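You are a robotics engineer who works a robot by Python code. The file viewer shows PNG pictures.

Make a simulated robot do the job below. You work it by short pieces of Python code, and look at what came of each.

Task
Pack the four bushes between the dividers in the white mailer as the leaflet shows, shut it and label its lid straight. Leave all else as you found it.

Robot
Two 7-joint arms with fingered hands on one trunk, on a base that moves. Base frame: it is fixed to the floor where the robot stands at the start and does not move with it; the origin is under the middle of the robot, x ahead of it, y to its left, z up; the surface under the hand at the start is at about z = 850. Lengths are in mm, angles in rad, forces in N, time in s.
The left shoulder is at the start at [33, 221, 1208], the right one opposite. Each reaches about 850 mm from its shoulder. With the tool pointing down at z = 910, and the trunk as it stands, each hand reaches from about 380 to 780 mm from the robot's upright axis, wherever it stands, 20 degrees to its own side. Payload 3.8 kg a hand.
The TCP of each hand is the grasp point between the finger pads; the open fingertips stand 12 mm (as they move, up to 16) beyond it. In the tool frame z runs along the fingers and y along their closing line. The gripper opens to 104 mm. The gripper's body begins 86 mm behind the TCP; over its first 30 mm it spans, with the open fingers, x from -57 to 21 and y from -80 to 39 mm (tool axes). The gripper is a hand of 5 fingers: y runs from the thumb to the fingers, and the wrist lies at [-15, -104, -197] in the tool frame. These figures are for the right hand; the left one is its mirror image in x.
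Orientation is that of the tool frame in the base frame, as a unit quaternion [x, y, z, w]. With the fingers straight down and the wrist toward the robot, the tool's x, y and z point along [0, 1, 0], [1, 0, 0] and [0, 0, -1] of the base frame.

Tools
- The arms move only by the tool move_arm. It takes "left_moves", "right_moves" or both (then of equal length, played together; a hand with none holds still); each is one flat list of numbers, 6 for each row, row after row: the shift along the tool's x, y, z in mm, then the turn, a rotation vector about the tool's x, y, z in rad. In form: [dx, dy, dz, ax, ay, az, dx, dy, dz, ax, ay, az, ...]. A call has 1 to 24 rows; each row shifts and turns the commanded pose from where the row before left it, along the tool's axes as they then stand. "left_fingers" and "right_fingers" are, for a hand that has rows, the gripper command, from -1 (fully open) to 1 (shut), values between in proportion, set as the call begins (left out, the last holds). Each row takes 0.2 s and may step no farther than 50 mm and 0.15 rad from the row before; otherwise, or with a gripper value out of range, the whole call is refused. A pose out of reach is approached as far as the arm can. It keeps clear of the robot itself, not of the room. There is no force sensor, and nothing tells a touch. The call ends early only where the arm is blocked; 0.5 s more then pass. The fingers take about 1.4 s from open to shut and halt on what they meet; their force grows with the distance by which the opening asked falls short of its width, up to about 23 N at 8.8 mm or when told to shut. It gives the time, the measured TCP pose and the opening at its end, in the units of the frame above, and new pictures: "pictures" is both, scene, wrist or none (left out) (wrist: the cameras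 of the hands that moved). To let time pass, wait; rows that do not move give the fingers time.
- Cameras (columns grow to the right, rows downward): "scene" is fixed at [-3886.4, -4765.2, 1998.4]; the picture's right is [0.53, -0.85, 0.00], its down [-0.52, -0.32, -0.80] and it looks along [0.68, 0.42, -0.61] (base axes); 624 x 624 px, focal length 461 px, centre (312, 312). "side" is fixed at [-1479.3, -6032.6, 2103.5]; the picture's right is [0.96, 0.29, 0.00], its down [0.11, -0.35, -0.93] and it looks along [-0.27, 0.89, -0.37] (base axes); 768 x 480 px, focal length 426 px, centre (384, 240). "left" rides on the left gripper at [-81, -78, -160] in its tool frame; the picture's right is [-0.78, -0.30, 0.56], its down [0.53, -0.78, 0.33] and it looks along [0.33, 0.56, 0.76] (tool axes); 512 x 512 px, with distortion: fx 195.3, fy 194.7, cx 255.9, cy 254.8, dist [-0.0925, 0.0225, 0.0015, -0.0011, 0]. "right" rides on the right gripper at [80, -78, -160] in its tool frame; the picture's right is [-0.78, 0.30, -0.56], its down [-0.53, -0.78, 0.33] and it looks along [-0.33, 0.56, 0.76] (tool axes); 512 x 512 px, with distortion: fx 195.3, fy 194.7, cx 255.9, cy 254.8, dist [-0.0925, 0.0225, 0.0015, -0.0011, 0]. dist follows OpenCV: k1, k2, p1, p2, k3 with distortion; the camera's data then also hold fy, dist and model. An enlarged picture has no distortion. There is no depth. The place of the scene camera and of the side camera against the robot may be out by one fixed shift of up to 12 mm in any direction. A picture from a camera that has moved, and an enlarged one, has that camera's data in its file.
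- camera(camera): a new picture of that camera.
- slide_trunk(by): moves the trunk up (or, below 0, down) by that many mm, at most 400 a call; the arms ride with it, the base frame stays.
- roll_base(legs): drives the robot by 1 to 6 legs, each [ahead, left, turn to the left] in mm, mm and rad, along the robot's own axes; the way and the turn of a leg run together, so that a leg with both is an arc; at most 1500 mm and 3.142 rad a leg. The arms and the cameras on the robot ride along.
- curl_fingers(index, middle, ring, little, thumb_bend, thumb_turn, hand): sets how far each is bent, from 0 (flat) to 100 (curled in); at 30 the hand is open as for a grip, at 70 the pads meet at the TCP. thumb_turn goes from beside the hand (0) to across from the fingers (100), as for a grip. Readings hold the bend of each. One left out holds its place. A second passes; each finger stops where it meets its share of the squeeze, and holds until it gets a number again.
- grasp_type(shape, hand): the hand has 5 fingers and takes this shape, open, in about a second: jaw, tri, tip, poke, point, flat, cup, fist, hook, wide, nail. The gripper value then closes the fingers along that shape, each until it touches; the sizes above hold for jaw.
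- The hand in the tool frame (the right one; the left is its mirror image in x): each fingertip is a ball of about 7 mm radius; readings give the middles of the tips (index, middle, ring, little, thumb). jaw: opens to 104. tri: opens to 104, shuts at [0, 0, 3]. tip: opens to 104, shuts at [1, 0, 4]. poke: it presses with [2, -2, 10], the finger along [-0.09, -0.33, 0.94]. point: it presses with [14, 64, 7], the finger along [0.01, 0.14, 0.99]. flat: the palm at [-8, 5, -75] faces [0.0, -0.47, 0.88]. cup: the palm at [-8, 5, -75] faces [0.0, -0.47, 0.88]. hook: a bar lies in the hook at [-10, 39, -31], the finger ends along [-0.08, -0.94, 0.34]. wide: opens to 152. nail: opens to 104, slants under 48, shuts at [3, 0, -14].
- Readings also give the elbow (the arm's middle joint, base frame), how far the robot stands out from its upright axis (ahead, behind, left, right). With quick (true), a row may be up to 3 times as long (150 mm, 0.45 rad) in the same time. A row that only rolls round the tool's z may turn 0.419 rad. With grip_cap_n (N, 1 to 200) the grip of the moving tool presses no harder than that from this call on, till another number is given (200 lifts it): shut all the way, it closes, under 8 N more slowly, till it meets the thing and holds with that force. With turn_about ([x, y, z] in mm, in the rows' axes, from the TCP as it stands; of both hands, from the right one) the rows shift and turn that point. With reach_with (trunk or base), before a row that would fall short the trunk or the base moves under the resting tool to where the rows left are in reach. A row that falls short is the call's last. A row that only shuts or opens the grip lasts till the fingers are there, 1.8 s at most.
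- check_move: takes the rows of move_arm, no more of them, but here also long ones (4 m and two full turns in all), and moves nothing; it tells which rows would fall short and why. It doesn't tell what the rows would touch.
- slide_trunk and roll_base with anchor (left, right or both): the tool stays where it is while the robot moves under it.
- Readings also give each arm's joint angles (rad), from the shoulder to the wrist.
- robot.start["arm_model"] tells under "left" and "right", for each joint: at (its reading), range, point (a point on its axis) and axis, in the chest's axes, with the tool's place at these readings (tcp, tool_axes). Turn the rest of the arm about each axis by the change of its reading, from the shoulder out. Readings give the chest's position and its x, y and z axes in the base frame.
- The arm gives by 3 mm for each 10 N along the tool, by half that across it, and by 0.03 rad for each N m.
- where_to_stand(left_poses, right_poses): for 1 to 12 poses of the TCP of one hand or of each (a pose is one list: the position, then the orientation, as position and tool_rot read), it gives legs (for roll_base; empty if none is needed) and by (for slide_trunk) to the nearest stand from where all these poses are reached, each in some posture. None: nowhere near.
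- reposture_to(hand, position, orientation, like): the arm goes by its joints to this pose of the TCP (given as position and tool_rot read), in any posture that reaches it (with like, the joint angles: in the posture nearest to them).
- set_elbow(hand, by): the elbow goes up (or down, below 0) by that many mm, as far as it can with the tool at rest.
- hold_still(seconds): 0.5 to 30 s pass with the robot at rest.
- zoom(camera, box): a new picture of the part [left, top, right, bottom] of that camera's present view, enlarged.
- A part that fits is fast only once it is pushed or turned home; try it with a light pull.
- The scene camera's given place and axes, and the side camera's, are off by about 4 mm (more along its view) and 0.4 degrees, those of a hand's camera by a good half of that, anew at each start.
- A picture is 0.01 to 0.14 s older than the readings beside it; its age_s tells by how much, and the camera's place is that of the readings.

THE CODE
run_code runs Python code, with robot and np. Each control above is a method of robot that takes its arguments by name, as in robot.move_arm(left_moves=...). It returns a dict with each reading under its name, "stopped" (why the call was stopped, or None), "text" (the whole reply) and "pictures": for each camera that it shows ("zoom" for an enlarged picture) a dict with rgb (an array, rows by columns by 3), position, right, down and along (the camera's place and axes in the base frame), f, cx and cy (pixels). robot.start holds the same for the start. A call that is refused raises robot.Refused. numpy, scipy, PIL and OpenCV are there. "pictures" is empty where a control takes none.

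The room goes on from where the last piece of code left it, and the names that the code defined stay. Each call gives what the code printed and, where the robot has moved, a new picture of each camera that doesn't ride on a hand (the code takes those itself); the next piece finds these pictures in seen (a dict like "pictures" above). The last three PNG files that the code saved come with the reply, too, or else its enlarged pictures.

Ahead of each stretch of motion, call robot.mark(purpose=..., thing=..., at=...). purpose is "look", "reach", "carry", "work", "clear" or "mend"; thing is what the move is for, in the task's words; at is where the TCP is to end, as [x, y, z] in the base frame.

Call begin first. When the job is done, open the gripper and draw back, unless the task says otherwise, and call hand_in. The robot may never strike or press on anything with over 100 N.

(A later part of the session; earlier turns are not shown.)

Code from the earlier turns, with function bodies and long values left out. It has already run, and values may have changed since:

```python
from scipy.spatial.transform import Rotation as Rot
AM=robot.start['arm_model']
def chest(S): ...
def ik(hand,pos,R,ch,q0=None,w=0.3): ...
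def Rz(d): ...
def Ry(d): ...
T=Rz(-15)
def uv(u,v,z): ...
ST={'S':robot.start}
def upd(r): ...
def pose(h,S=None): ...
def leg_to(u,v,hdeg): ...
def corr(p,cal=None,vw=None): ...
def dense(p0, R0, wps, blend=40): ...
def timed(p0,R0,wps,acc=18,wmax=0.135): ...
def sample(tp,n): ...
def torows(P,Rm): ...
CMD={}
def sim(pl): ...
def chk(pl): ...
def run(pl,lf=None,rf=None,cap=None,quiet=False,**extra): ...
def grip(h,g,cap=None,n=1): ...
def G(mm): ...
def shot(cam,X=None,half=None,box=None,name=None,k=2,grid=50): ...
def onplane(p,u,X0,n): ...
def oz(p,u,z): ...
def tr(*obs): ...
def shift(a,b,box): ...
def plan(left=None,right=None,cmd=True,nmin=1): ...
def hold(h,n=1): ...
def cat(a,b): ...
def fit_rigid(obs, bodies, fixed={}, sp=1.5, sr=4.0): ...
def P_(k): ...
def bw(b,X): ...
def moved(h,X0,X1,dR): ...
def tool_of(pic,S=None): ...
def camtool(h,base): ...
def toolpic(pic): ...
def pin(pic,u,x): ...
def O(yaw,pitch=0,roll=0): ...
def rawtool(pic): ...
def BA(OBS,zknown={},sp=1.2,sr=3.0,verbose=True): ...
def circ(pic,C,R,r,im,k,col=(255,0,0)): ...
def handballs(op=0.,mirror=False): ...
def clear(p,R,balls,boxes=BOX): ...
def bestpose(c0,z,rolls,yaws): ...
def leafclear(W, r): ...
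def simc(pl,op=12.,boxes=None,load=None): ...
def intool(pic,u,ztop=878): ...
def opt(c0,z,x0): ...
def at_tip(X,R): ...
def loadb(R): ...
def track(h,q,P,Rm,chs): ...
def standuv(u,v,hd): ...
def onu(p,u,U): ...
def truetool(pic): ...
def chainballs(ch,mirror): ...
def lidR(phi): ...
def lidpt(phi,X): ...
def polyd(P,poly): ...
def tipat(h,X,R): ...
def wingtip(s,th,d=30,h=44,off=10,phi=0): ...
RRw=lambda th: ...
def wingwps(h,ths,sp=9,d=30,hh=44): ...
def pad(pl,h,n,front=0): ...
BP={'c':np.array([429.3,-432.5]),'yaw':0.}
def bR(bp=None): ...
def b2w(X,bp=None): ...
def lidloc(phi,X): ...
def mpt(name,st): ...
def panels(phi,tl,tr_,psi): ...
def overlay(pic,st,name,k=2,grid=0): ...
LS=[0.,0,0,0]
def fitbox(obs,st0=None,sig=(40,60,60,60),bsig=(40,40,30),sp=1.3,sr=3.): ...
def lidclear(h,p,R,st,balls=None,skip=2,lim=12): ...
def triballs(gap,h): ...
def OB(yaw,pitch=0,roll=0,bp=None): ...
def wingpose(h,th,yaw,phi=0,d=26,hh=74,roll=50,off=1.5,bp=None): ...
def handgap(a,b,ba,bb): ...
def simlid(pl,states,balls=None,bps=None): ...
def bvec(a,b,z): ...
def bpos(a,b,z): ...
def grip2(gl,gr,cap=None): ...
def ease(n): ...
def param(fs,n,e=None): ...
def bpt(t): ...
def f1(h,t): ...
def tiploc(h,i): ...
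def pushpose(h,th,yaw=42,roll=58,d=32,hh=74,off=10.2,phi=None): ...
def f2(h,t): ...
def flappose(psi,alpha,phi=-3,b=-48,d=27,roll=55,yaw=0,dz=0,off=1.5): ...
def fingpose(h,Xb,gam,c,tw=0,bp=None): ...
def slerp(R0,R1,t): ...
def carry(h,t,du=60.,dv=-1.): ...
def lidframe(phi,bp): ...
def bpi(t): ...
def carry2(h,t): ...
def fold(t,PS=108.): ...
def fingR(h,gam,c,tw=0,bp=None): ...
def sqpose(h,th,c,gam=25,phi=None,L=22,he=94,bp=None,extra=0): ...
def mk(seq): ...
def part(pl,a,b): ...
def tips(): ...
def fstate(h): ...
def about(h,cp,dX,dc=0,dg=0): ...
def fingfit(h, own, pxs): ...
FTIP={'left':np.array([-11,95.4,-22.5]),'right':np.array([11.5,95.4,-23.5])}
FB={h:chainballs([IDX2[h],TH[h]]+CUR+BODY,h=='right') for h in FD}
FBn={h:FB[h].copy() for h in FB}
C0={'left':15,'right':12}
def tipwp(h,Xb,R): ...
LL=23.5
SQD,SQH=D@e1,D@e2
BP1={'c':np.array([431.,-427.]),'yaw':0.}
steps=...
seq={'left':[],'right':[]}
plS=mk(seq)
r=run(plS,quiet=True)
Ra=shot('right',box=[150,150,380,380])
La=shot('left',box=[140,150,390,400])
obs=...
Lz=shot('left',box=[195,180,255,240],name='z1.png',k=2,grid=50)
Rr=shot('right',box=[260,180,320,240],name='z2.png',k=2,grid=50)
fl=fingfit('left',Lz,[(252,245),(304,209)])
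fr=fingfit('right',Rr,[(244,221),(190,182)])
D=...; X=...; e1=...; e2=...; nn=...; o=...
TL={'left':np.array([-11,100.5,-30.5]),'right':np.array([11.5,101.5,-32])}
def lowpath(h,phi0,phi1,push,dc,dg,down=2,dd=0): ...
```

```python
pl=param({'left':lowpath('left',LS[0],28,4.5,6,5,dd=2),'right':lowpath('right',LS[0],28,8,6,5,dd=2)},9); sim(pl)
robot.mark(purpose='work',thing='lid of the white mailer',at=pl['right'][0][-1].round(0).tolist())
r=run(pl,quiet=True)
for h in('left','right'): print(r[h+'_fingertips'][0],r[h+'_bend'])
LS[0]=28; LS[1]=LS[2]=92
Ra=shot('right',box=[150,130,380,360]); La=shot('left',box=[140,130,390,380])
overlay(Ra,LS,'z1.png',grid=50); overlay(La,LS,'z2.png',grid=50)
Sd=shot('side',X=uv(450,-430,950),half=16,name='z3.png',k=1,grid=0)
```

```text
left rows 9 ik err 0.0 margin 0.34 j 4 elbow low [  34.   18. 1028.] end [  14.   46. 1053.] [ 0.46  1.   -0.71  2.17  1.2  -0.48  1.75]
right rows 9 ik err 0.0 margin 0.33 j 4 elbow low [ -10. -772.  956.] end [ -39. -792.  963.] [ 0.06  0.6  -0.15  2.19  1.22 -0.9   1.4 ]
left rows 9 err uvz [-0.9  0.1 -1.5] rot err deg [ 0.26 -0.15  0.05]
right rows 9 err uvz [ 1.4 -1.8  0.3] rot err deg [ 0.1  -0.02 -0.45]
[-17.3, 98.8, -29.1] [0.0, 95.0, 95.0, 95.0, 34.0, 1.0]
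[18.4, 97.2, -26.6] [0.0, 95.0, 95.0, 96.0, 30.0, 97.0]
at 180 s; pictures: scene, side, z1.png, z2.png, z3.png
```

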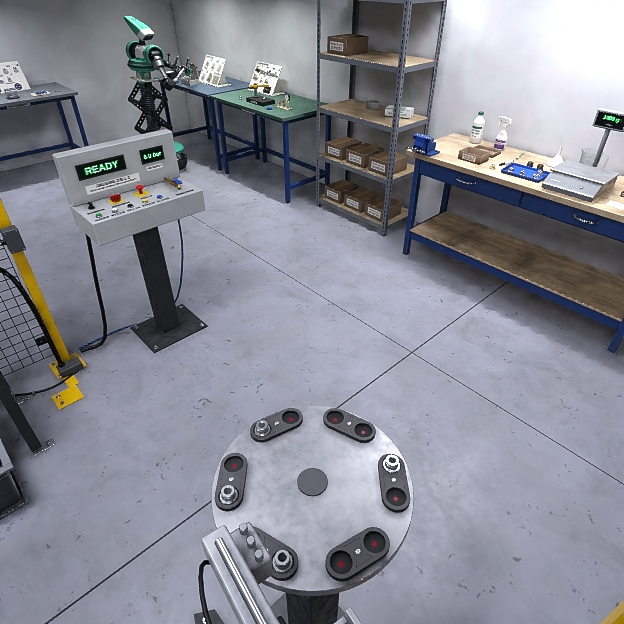

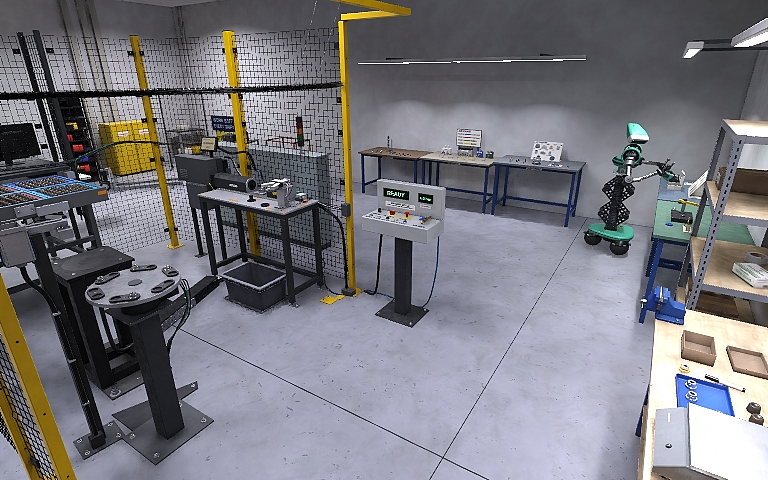

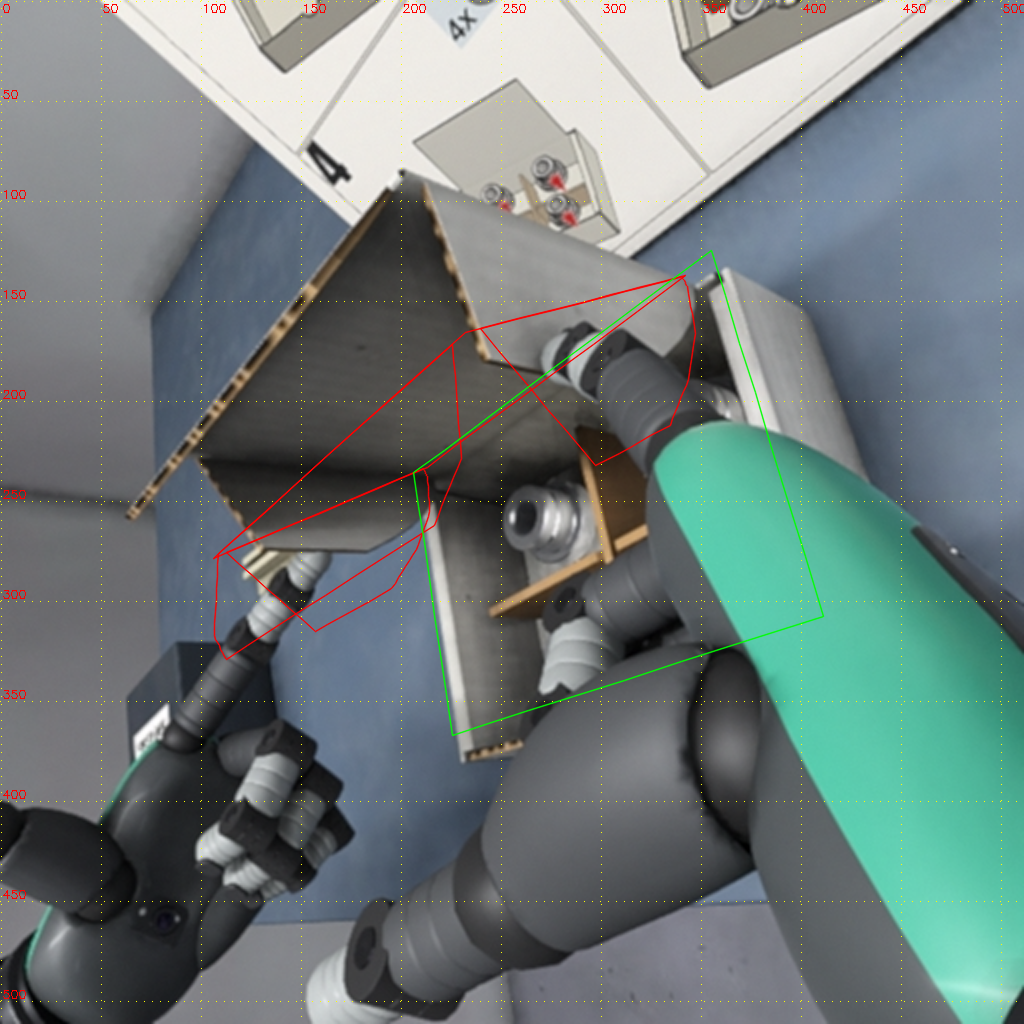

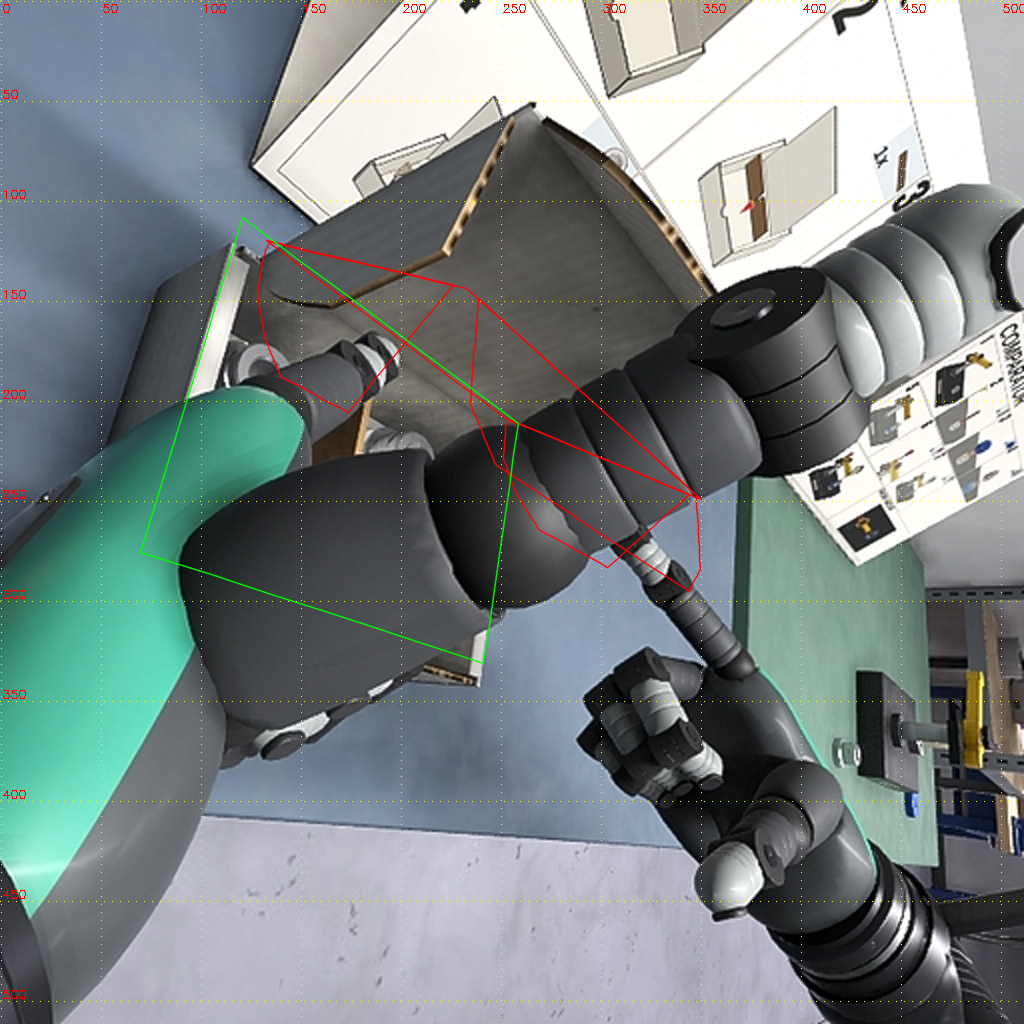

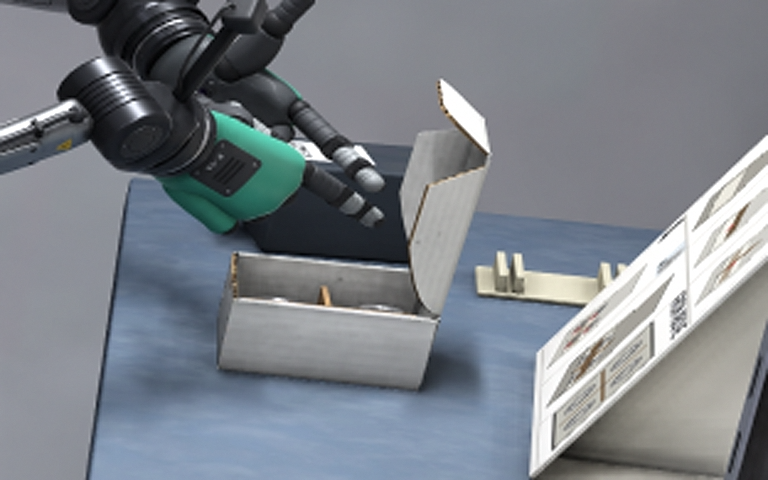

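```python
BP.update(c=np.array([416.,-425.])); LS[0]=-3; LS[1]=LS[2]=88
Ra=shot('right',box=[165,160,345,340],name='z1.png',k=2,grid=50); La=shot('left',box=[165,145,345,325],name='z2.png',k=2,grid=50)
```

```text
at 180 s; pictures: z1.png, z2.png
```

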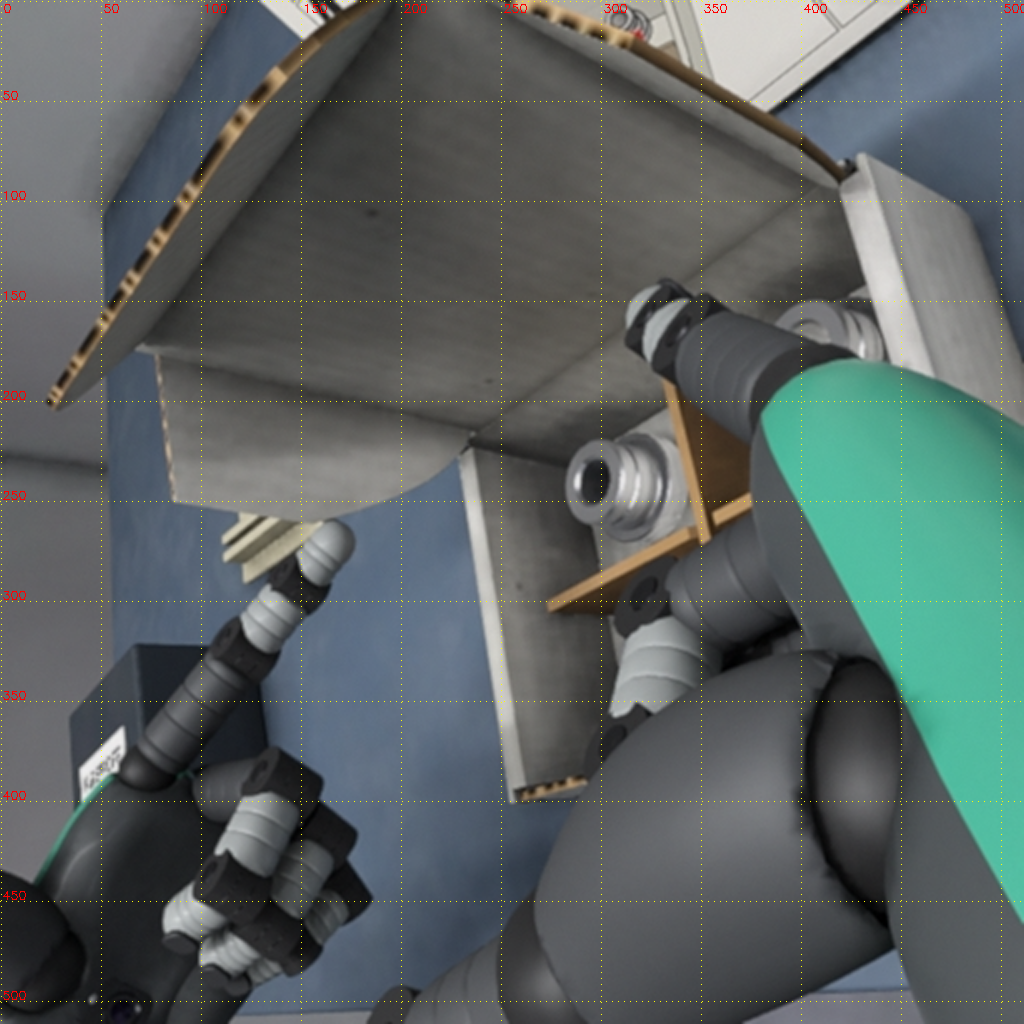

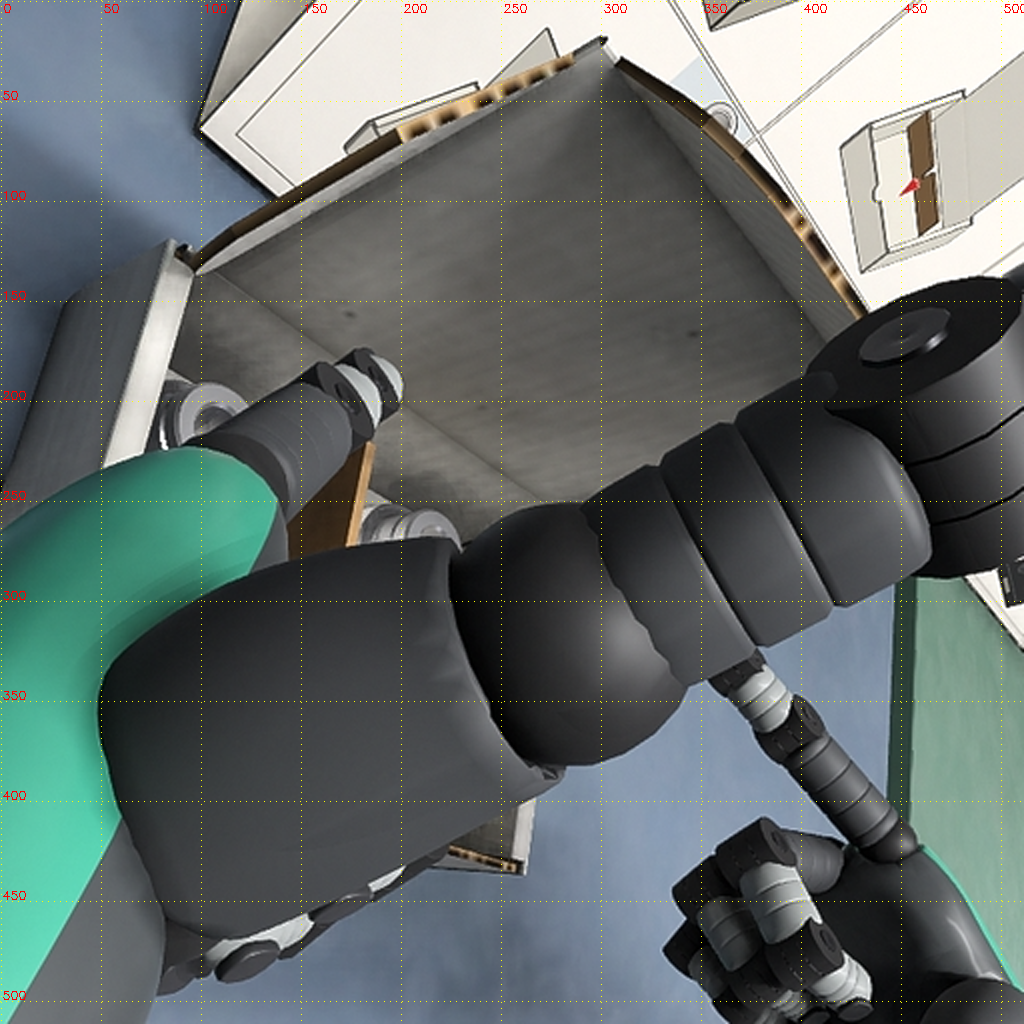

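```python
LS[1]=LS[2]=58
obs=[(Ra,(256,402),'oFL'),(Ra,(229,229),'oBL'),(Ra,(432,77),'oBR'),(Ra,(69,175),('lid',78,124)),(Ra,(88,250),('wL',43,102)),(Ra,(29,204),('flap',61,44)),(Ra,(316,25),('wR',43,102)),
     (La,(263,437),'oFR'),(La,(83,121),'oBL'),(La,(202,72),('wL',43,102)),(La,(301,23),('lid',78,124))]
fitbox(obs,sig=(10,30,30,5))
for h in('left','right'):
    p,R=CMD[h]; X=T.T@(p+R@FTIP[h]); print(h,'tip',(bR().T@(X-np.r_[BP['c'],0])).round(1),fstate(h)[1:])
overlay(Ra,LS,'z1.png'); overlay(La,LS,'z2.png')
Sd=shot('side',X=uv(450,-430,950),half=16,name='z3.png',k=1,grid=0)
```

```text
res [0.7 2.7 0.8 0.3 0.8 0.7 0.5 0.2 0.9 0.1 1. ]
box [ 416.4 -426.     0.7] phi,wL,wR,flap [-4.6 53.7 53.  55. ] [[1.8, 0.0, 0.0, -0.6, 2.8, -0.4], [-2.1, 0.3, -0.1, 0.5, -1.5, -1.6]]
left tip [ 16.2  71.4 976.5] ('gam', np.float64(25.1), 'c', np.float64(41.6))
right tip [ 14.5 -70.3 977.3] ('gam', np.float64(25.1), 'c', np.float64(40.2))
at 180 s; pictures: z1.png, z2.png, z3.png
```

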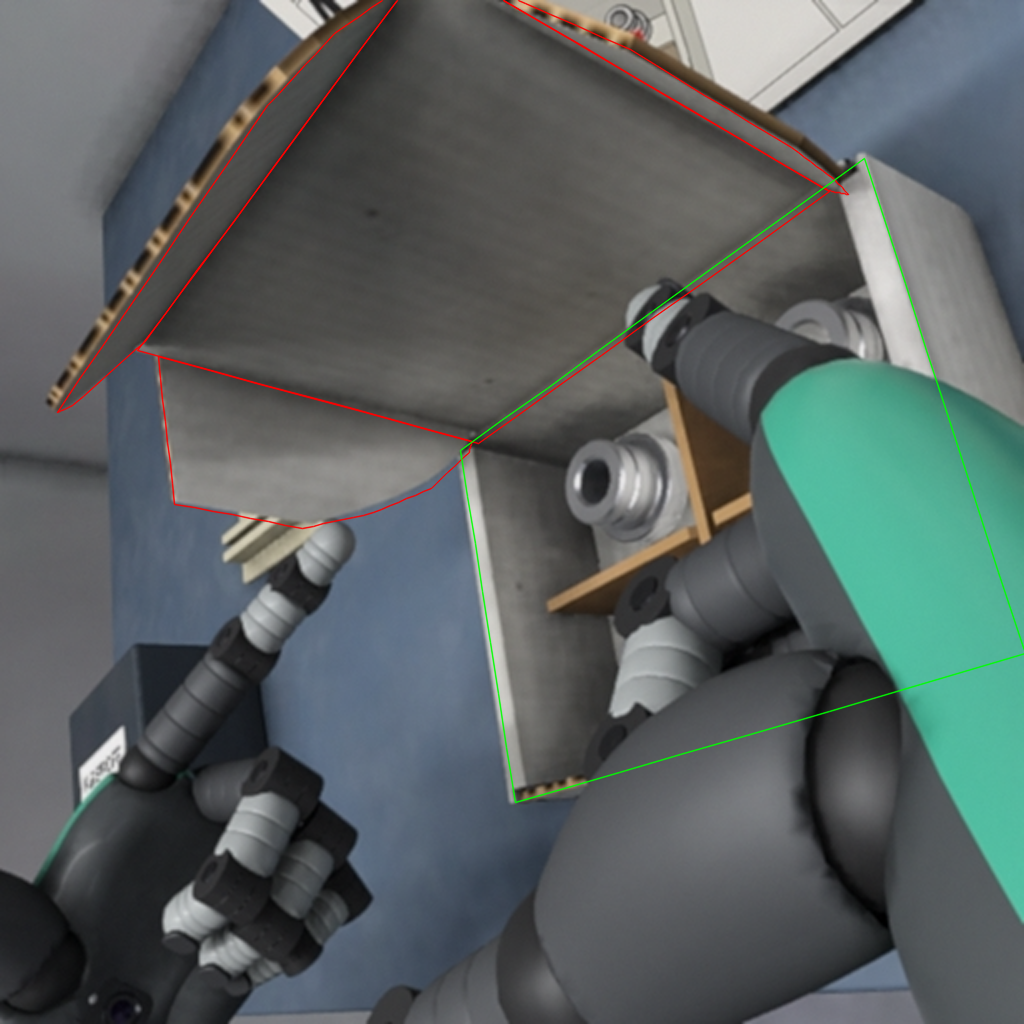

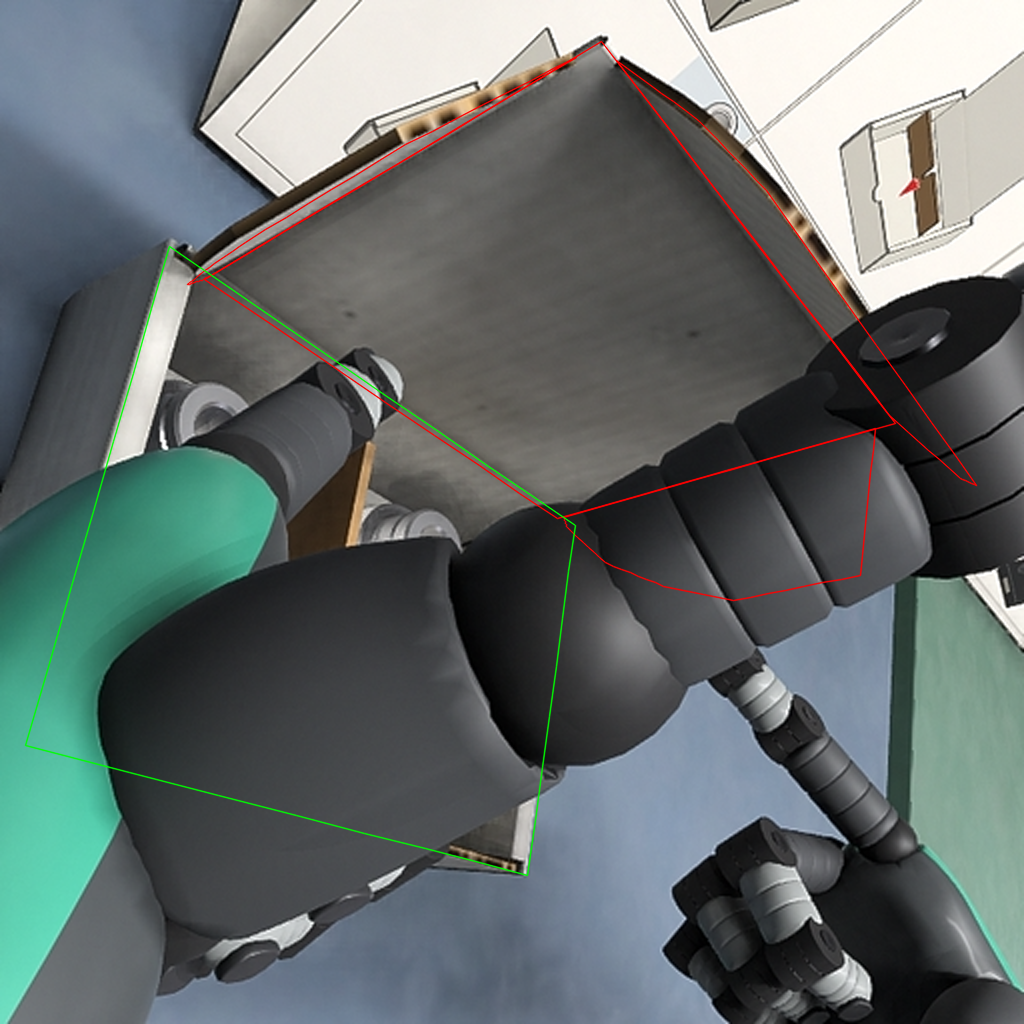

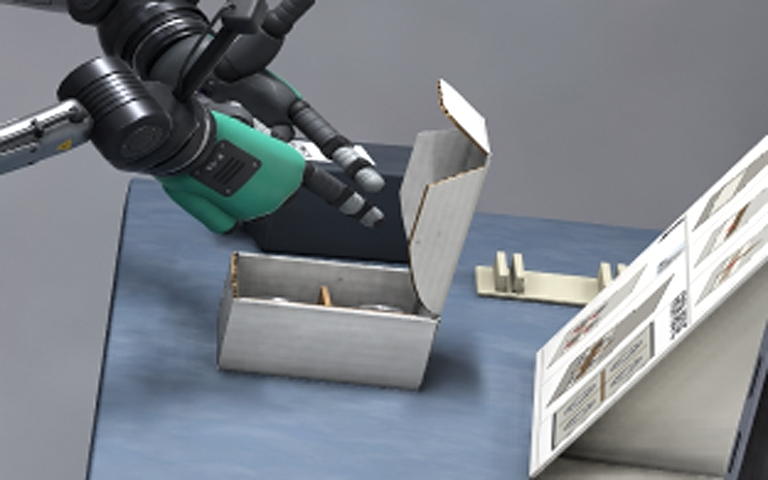

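```python
GP=54.
def cornerpose(h,phi,dF=19,hF=90,bF=88.2,kap=-3,tilt=33.7,out=0,up=0,fw=0,yawx=0,gap=None,bp=None):
    # fingers' middle at (n=-dF,b=bF,h=hF) of the lid frame; y from thumb to fingers
    s=1 if h=='left' else -1; g=(GP if gap is None else gap)/2
    t=np.radians(tilt); y=np.array([0,s*np.sin(t),-np.cos(t)]); z=np.array([0,-s*np.cos(t),-np.sin(t)]); M=Rz(s*yawx)@Ry(-kap)@np.c_[np.cross(y,z),y,z]
    o,F_=lidframe(phi,bp or BP); R=F_@M; X=o+F_@np.array([-dF+fw,s*(bF+out),hF+up]); return X-R@np.array([0,7+g,3.8]),R
def tipsloc(h,p,R,phi,gap=None):
    g=(GP if gap is None else gap)/2; s=-1 if h=='left' else 1; o,F_=lidframe(phi,BP)
    return [(F_.T@(p+R@np.array(t)-o)).round(0).tolist() for t in[(s*8.5,7+g,3.8),(-s*9,7+g,3.8),(0,-7-g,2.8)]]
ch=chest(ST['S'])
for h in('left','right'):
    rg=np.array(AM[h]['range']); q=np.array(ST['S'][h+'_joint angles']); b=triballs(GP,h); bn=b.copy(); bn[[*range(0,4),*range(15,19),*range(30,34)],3]=-50
    for phi,th,out in[(62,90,0),(45,90,0),(25,90,0),(10,90,0),(-4.6,90,0),(-4.6,54,20)]:
        p,R=cornerpose(h,phi,out=out); q,e_,el=ik(h,p,R,ch,q)
        print(h,phi,round(e_,1),q.round(2),np.minimum(q-rg[:,0],rg[:,1]-q).min().round(2),'el',(T.T@el).round(0),lidclear(h,p,R,(phi,th,th,55),bn),round(np.degrees(Rot.from_matrix(R@CMD[h][1].T).magnitude())))
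    print(tipsloc(h,*cornerpose(h,0),0),lidclear(h,*cornerpose(h,0),(0,90,90,55),b))
```

```text
left 62 0.0 [ 0.15  0.71 -0.61  2.28  0.06 -0.9   2.41] 0.23 el [-32. -11. 978.] {} 32
left 45 0.0 [ 0.42  0.65 -0.57  2.24  0.51 -1.3   2.32] 0.28 el [ 33. -25. 987.] {} 36
left 25 0.0 [ 0.73  0.48 -0.53  1.95  0.84 -1.68  2.3 ] 0.33 el [ 111.  -65. 1012.] {} 48
left 10 0.0 [ 0.95  0.35 -0.53  1.61  0.99 -1.87  2.28] 0.14 el [ 159. -100. 1046.] {} 60
left -4.6 0.0 [ 1.17  0.21 -0.54  1.15  1.05 -1.99  2.2 ] 0.02 el [ 197. -139. 1096.] {} 72
left -4.6 0.0 [ 1.16  0.26 -0.54  1.16  1.07 -2.    2.18] 0.01 el [ 194. -127. 1095.] {'wL': (9.3, 'mid4')} 72
[[-11.0, 88.0, 90.0], [-28.0, 88.0, 90.0], [-16.0, 51.0, 147.0]] {'lid': (7.6, 'idx0'), 'wL': (-0.2, 'mid0'), 'flap': (-0.8, 'thb0')}
right 62 0.0 [-0.17  0.25 -0.16  2.3   0.3  -0.94  1.68] 0.21 el [-105. -699.  925.] {} 30
right 45 0.0 [ 0.15  0.23 -0.15  2.26  0.41 -1.49  1.82] 0.25 el [ -13. -692.  925.] {} 35
right 25 0.0 [ 0.55  0.16 -0.15  1.97  0.54 -1.93  1.94] 0.08 el [  93. -672.  963.] {} 47
right 10 0.0 [ 0.86  0.29 -0.32  1.63  0.85 -2.    2.12] 0.01 el [ 154. -703. 1025.] {} 59
right -4.6 0.0 [ 1.16  0.31 -0.55  1.17  1.11 -2.    2.15] 0.01 el [ 198. -704. 1097.] {} 72
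right -4.6 0.0 [ 1.16  0.36 -0.55  1.17  1.14 -2.    2.13] 0.01 el [ 195. -717. 1099.] {'wR': (9.3, 'mid4')} 72
[[-11.0, -88.0, 90.0], [-28.0, -88.0, 90.0], [-16.0, -51.0, 147.0]] {'lid': (7.6, 'idx0'), 'wR': (-0.2, 'mid0'), 'flap': (-0.8, 'thb0')}
at 180 s; pictures: none, as the robot has not moved
```

```python
GP=59.; TILT=39.
THL=None
def thumbpose(h,phi,phiR,out=0,lift=0,tilt=None,yawx=2):
    s=1 if h=='left' else -1; g=GP/2; tilt=TILT if tilt is None else tilt
    p,R=cornerpose(h,phiR,tilt=tilt,yawx=yawx); o,F_=lidframe(phiR,BP); tt=np.array([0,-7-g,2.8]); loc=F_.T@(p+R@tt-o)
    o,F_=lidframe(phi,BP); X=o+F_@(loc+np.array([0.574*lift,s*out,0.819*lift])); return X-R@tt,R
for h in('left','right'):
    rg=np.array(AM[h]['range']); q=np.array(ST['S'][h+'_joint angles']); b=triballs(GP,h); bn=b.copy(); bn[[*range(0,4),*range(15,19),*range(30,34)],3]=-50
    for phi,phiR,th,out,lift in[(64,64,90,0,0),(45,45,90,0,0),(33,33,90,0,0),(26,31,70,12,0),(15,30,54,22,0),(-4.6,30,54,22,0),(-4.6,30,54,22,10)]:
        p,R=thumbpose(h,phi,phiR,out,lift); q,e_,el=ik(h,p,R,ch,q)
        print(h,phi,round(e_,1),q.round(2),np.minimum(q-rg[:,0],rg[:,1]-q).min().round(2),tipsloc(h,p,R,phi),lidclear(h,p,R,(phi,th,th,55),b),lidclear(h,p,R,(phi,th,th,55),bn))
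print([handgap(thumbpose('left',f,f),thumbpose('right',f,f),triballs(GP,'left'),triballs(GP,'right')) for f in(33,64)])
```

```text
left 64 0.0 [ 0.11  0.63 -0.65  2.28 -0.15 -0.98  2.49] 0.23 [[-11.0, 88.0, 90.0], [-28.0, 88.0, 90.0], [-14.0, 43.0, 147.0]] {'lid': (7.8, 'idx0'), 'wL': (-0.5, 'mid0'), 'flap': (0.3, 'thb0'), 'front': (11.9, ''), 'left': (7.0, '')} {'front': (11.9, ''), 'left': (10.1, '')}
left 45 0.0 [ 0.41  0.53 -0.57  2.25  0.35 -1.44  2.35] 0.26 [[-11.0, 88.0, 90.0], [-28.0, 88.0, 90.0], [-14.0, 43.0, 147.0]] {'lid': (7.8, 'idx0'), 'wL': (-0.5, 'mid0'), 'flap': (0.3, 'thb0')} {}
left 33 0.0 [ 0.6   0.43 -0.53  2.1   0.57 -1.68  2.32] 0.33 [[-11.0, 88.0, 90.0], [-28.0, 88.0, 90.0], [-14.0, 43.0, 147.0]] {'lid': (7.8, 'idx0'), 'wL': (-0.5, 'mid0'), 'flap': (0.3, 'thb0')} {}
left 26 0.0 [ 0.65  0.43 -0.49  2.04  0.63 -1.72  2.29] 0.29 [[-6.0, 100.0, 90.0], [-23.0, 100.0, 90.0], [-14.0, 55.0, 147.0]] {'wL': (2.4, 'mid0'), 'flap': (0.3, 'thb0')} {}
left 15 0.0 [ 0.73  0.41 -0.47  1.94  0.67 -1.73  2.25] 0.28 [[4.0, 110.0, 93.0], [-13.0, 110.0, 89.0], [-14.0, 65.0, 147.0]] {'wL': (8.0, 'mid0'), 'flap': (0.3, 'thb0')} {}
left -4.6 0.0 [ 0.86  0.35 -0.49  1.72  0.67 -1.68  2.17] 0.32 [[22.0, 110.0, 102.0], [7.0, 110.0, 93.0], [-14.0, 65.0, 147.0]] {'flap': (0.3, 'thb0')} {'flap': (8.3, 'thb4')}
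left -4.6 0.0 [ 0.89  0.34 -0.49  1.69  0.67 -1.69  2.16] 0.32 [[27.0, 110.0, 110.0], [12.0, 110.0, 101.0], [-9.0, 65.0, 155.0]] {'flap': (10.3, 'thb0')} {}
right 64 0.0 [-0.23  0.1  -0.19  2.32  0.1  -0.9   1.67] 0.2 [[-11.0, -88.0, 90.0], [-28.0, -88.0, 90.0], [-14.0, -43.0, 147.0]] {'lid': (7.8, 'idx0'), 'wR': (-0.5, 'mid0'), 'flap': (0.3, 'thb0'), 'front': (11.9, ''), 'right': (7.0, '')} {'front': (11.9, ''), 'right': (10.1, '')}
right 45 0.0 [ 0.13  0.04 -0.16  2.28  0.17 -1.56  1.76] 0.23 [[-11.0, -88.0, 90.0], [-28.0, -88.0, 90.0], [-14.0, -43.0, 147.0]] {'lid': (7.8, 'idx0'), 'wR': (-0.5, 'mid0'), 'flap': (0.3, 'thb0')} {}
right 33 0.0 [ 0.38 -0.01 -0.13  2.13  0.22 -1.87  1.8 ] 0.14 [[-11.0, -88.0, 90.0], [-28.0, -88.0, 90.0], [-14.0, -43.0, 147.0]] {'lid': (7.8, 'idx0'), 'wR': (-0.5, 'mid0'), 'flap': (0.3, 'thb0')} {}
right 26 0.0 [ 0.47 -0.   -0.1   2.06  0.25 -1.92  1.79] 0.09 [[-6.0, -100.0, 90.0], [-23.0, -100.0, 90.0], [-14.0, -55.0, 147.0]] {'wR': (2.4, 'mid0'), 'flap': (0.3, 'thb0')} {}
right 15 0.0 [ 0.57  0.   -0.07  1.96  0.27 -1.94  1.77] 0.07 [[4.0, -110.0, 93.0], [-13.0, -110.0, 89.0], [-14.0, -65.0, 147.0]] {'wR': (8.0, 'mid0'), 'flap': (0.3, 'thb0')} {}
right -4.6 0.0 [ 0.72  0.   -0.06  1.74  0.27 -1.87  1.75] 0.14 [[22.0, -110.0, 102.0], [7.0, -110.0, 93.0], [-14.0, -65.0, 147.0]] {'flap': (0.3, 'thb0')} {'flap': (8.3, 'thb4')}
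right -4.6 0.0 [ 0.75 -0.   -0.06  1.71  0.27 -1.87  1.75] 0.13 [[27.0, -110.0, 110.0], [12.0, -110.0, 101.0], [-9.0, -65.0, 155.0]] {'flap': (10.3, 'thb0')} {}
[71.3, 71.3]
at 180 s; pictures: none, as the robot has not moved
```

```python
t104={h:triballs(104,h) for h in('left','right')}; tG={h:triballs(GP,h) for h in t104}
for h in t104: print(h,lidclear(h,*CMD[h],LS,t104[h],lim=30),tipsloc(h,*CMD[h],LS[0],104))
print(handgap(CMD['left'],CMD['right'],t104['left'],t104['right']),handgap(CMD['left'],CMD['right'],t104['left'],FB['right']))
wp={}
for h in t104:
    s=1 if h=='left' else -1; p1,R1=thumbpose(h,LS[0],30,20,9); p0,R0=CMD[h]
    wp[h]=[(p1+bvec(-62,s*32,14),slerp(R0,R1,.45),28),(p1+bvec(-14,s*16,18),slerp(R0,R1,.92),24),(p1,R1,12)]
plB=plan(left=wp['left'],right=wp['right'])
for i,(a,b,c,d) in enumerate(zip(*plB['left'],*plB['right'])):
    g=max(GP,104-max(0,i-1)*14); print(i,tipsloc('left',a,b,LS[0],g),lidclear('left',a,b,LS,triballs(g,'left')),lidclear('right',c,d,LS,triballs(g,'right')),handgap((a,b),(c,d),triballs(g,'left'),triballs(g,'right')))
sim(plB)
```

```text
left {} [[-86.0, 44.0, 77.0], [-93.0, 45.0, 62.0], [-195.0, 41.0, 121.0]]
right {} [[-87.0, -41.0, 78.0], [-95.0, -42.0, 62.0], [-197.0, -36.0, 122.0]]
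61.9 62.8
0 [[-86.0, 44.0, 77.0], [-93.0, 45.0, 62.0], [-195.0, 41.0, 121.0]] {} {} 61.9
1 [[-78.0, 53.0, 80.0], [-86.0, 54.0, 65.0], [-186.0, 47.0, 127.0]] {} {} 73.5
2 [[-68.0, 70.0, 90.0], [-77.0, 72.0, 75.0], [-162.0, 59.0, 135.0]] {'wL': (11.6, 'idx9')} {} 98.8
3 [[-58.0, 88.0, 101.0], [-67.0, 89.0, 86.0], [-137.0, 73.0, 142.0]] {'wL': (9.2, 'idx6')} {'wR': (10.8, 'idx6')} 127.1
4 [[-47.0, 105.0, 112.0], [-57.0, 106.0, 98.0], [-112.0, 87.0, 149.0]] {'wL': (8.4, 'idx1')} {'wR': (9.0, 'idx2')} 157.0
5 [[-30.0, 119.0, 120.0], [-41.0, 120.0, 107.0], [-88.0, 97.0, 158.0]] {'wL': (9.9, 'mid0')} {'wR': (9.8, 'mid0')} 177.5
6 [[-14.0, 126.0, 124.0], [-26.0, 126.0, 112.0], [-68.0, 97.0, 165.0]] {} {} 178.3
7 [[-1.0, 125.0, 125.0], [-15.0, 125.0, 114.0], [-49.0, 90.0, 168.0]] {} {} 164.7
8 [[10.0, 122.0, 124.0], [-5.0, 122.0, 114.0], [-33.0, 82.0, 169.0]] {} {} 148.7
9 [[17.0, 118.0, 121.0], [2.0, 118.0, 111.0], [-22.0, 75.0, 166.0]] {} {} 135.6
10 [[23.0, 113.0, 115.0], [8.0, 112.0, 105.0], [-15.0, 68.0, 160.0]] {'flap': (10.5, 'thb0')} {'flap': (10.5, 'thb0')} 122.0
11 [[27.0, 108.0, 109.0], [12.0, 108.0, 100.0], [-9.0, 63.0, 155.0]] {'flap': (9.3, 'thb0')} {'flap': (9.3, 'thb0')} 111.3
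left rows 11 ik err 0.0 margin 0.35 j 4 elbow low [  17.   48. 1059.] end [ 157.  -39. 1099.] [ 1.13  0.61 -0.88  1.69  0.99 -1.45  2.38]
right rows 11 ik err 0.0 margin 0.34 j 4 elbow low [ -31. -795.  966.] end [ 147. -754. 1045.] [ 0.89  0.49 -0.51  1.71  0.8  -1.63  2.16]
at 180 s; pictures: none, as the robot has not moved
```

```python
for h in t104:
    s=1 if h=='left' else -1; p1,R1=thumbpose(h,LS[0],30,20,9); p0,R0=CMD[h]
    wp[h]=[(p1+bvec(-66,s*42,16),slerp(R0,R1,.45),28),(p1+bvec(-14,s*18,18),slerp(R0,R1,.92),24),(p1,R1,12)]
plB=plan(left=wp['left'],right=wp['right'])
robot.mark(purpose='mend',thing='lid of the white mailer',at=plB['right'][0][-1].round(0).tolist())
for h in('left','right'):
    r=upd(robot.grasp_type(shape='tri',hand=h)); print(r[h+'_fingertips'],r[h+'_bend'])
r=run(plB,lf=G(GP),rf=G(GP),cap=200,quiet=True)
for h in('left','right'): print(r[h+'_fingertips'],r[h+'_finger_gap'])
La=shot('left'); Ra=shot('right'); overlay(La,LS,'z1.png',grid=50); overlay(Ra,LS,'z2.png',grid=50)
Sd=shot('side',X=uv(450,-430,980),half=16,name='z3.png',k=1,grid=0)
```

```text
[[-8.5, 59.2, 3.2], [8.8, 58.7, 4.1], [24.9, -7.7, -54.8], [35.8, -9.6, -60.8], [-5.4, -60.7, 1.3]] [31.0, 30.0, 95.0, 96.0, 22.0, 97.0]
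[[8.5, 57.6, 2.9], [-8.6, 58.5, 4.3], [-25.4, -7.0, -55.5], [-36.5, -7.6, -61.8], [-0.5, -58.9, 1.6]] [30.0, 30.0, 95.0, 96.0, 33.0, 97.0]
left rows 11 err uvz [-1.  -1.2 -0.3] rot err deg [-0.04  0.08  0.02]
right rows 11 err uvz [ 0.7 -0.4 -0.2] rot err deg [ 0.15 -0.24 -0.08]
[[-7.8, 36.2, 3.9], [9.0, 36.8, 2.3], [25.3, -7.0, -55.1], [36.0, -9.0, -61.7], [0.5, -38.3, 2.8]] 58.4
[[8.9, 36.2, 4.1], [-8.8, 37.1, 4.3], [-25.4, -7.0, -55.5], [-37.1, -7.4, -60.2], [-0.7, -37.1, 3.2]] 59.0
at 185 s; pictures: scene, side, z1.png, z2.png, z3.png
```

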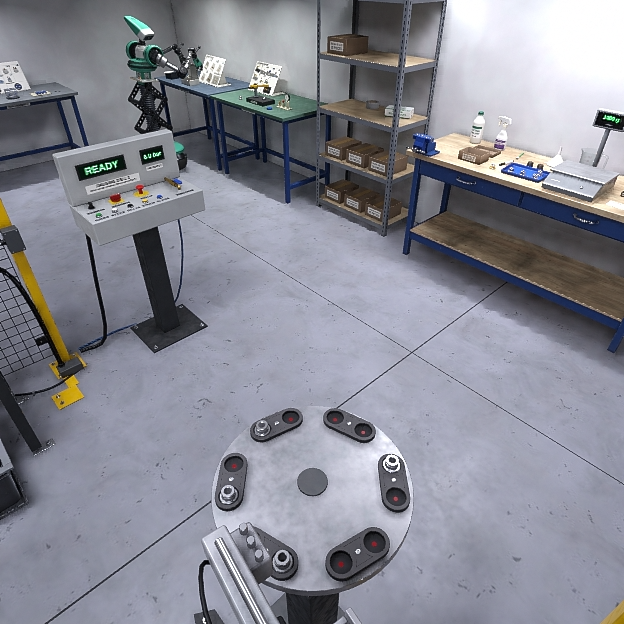

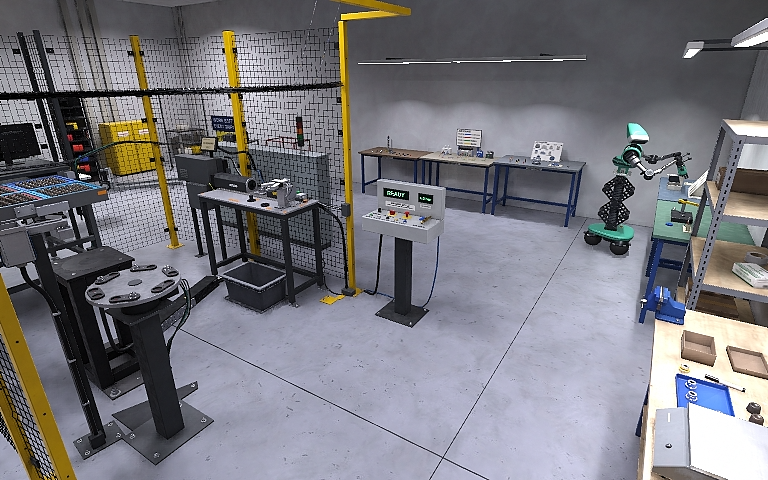

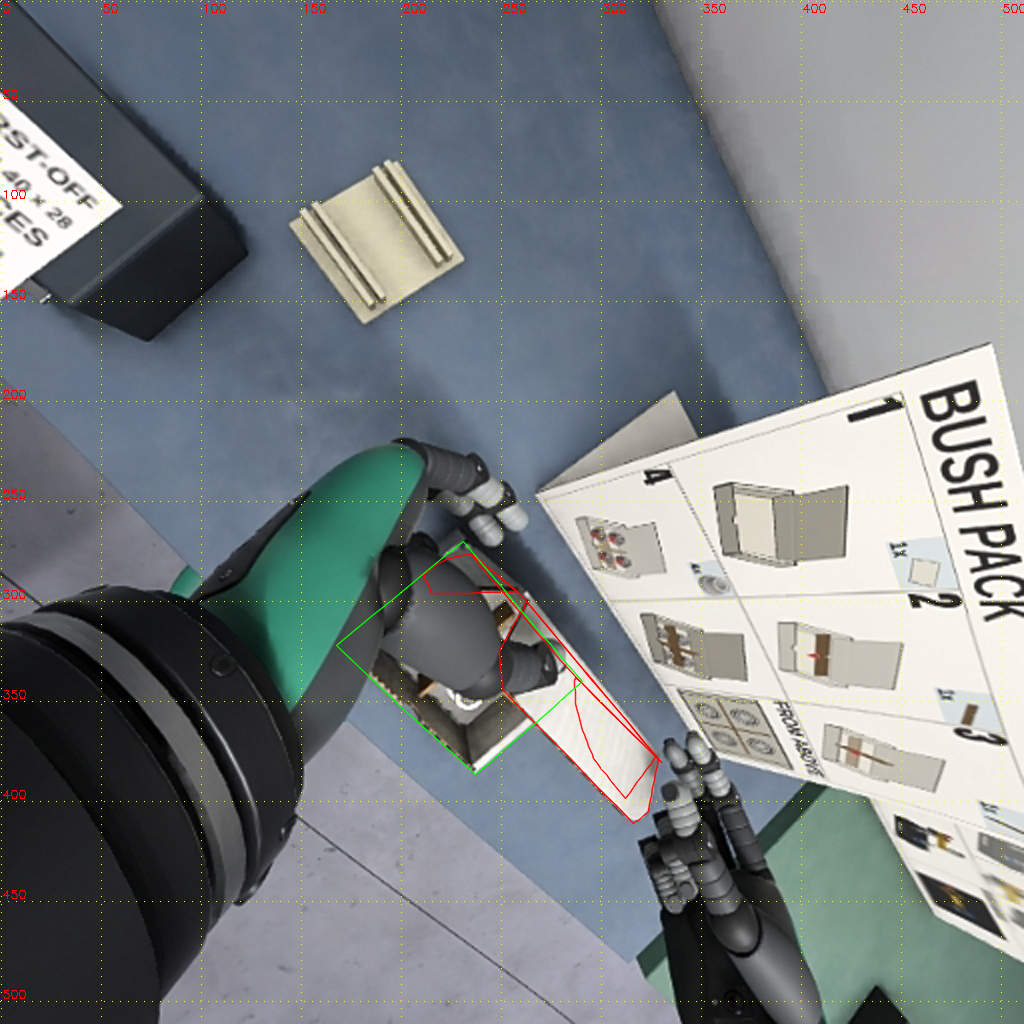

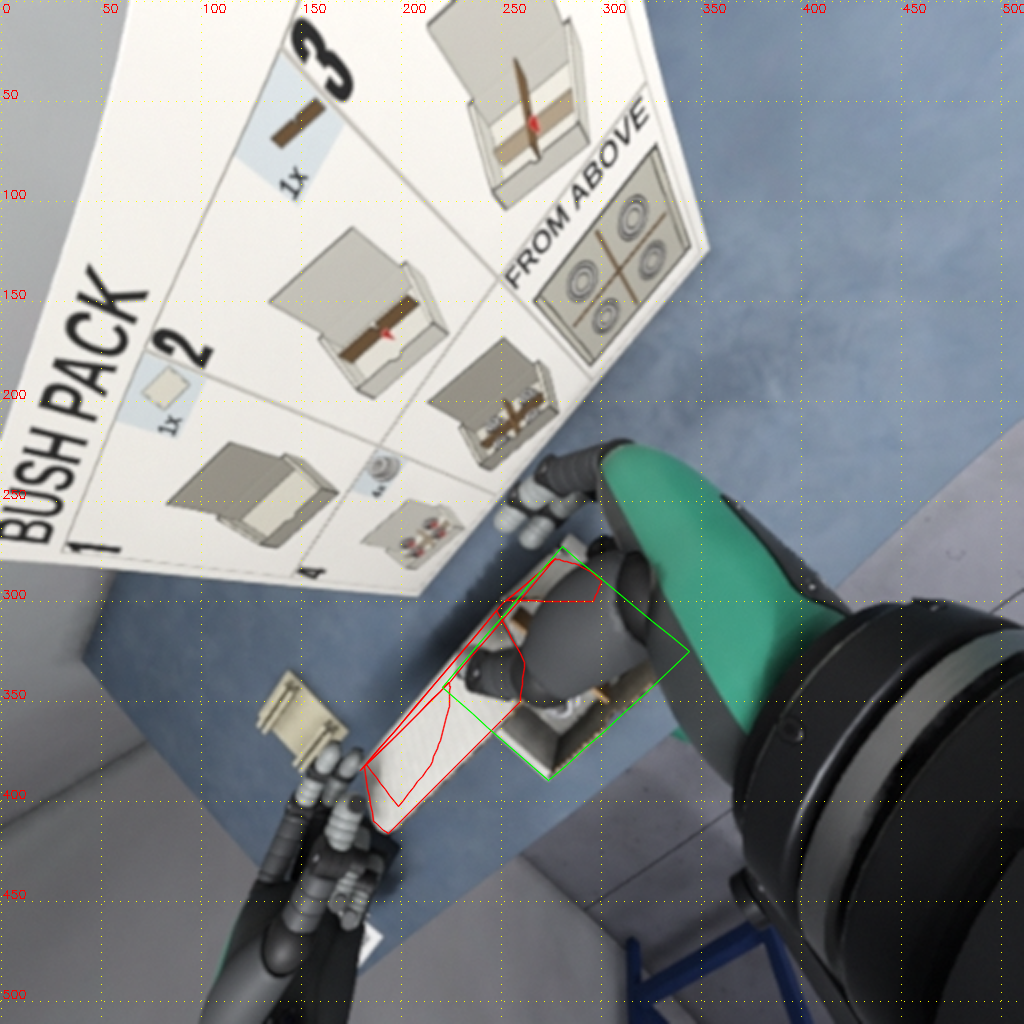

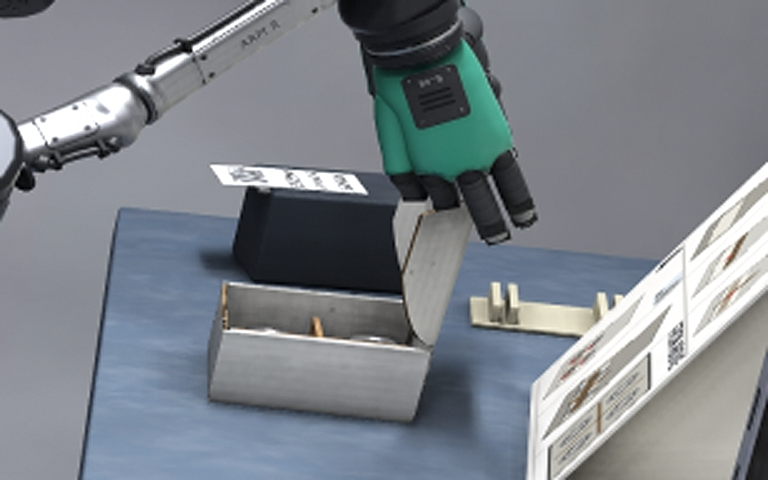

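```python
f0=LS[0]; seq={h:[thumbpose(h,f0,30,20,3)]+[thumbpose(h,f,30,20,0) for f in(-3,1,6,11,16,19,20)] for h in('left','right')}
pl=mk(seq)
robot.mark(purpose='work',thing='lid of the white mailer',at=pl['right'][0][-1].round(0).tolist())
r=run(pl,quiet=True); LS[0]=20
for h in('left','right'): print(r[h+'_fingertips'],r[h+'_finger_gap'])
La=shot('left',box=[160,230,400,470]); Ra=shot('right',box=[112,230,352,470]); overlay(La,LS,'z1.png',grid=50); overlay(Ra,LS,'z2.png',grid=50)
Sd=shot('side',X=uv(450,-430,980),half=16,name='z3.png',k=1,grid=0)
```

```text
left rows 8 err uvz [-2.8 -0.9 -0.6] rot err deg [-0.04  0.08  0.02]
right rows 8 err uvz [-0.1  0.   0.4] rot err deg [ 0.15 -0.39 -0.03]
[[-7.8, 36.2, 3.9], [9.1, 37.4, 4.3], [25.3, -7.0, -55.1], [36.0, -9.0, -61.7], [0.1, -37.7, 3.6]] 61.9
[[8.9, 36.2, 4.1], [-8.8, 37.1, 4.3], [-25.4, -7.0, -55.5], [-37.1, -7.4, -60.2], [-0.7, -37.1, 3.2]] 58.9
at 187 s; pictures: scene, side, z1.png, z2.png, z3.png
```

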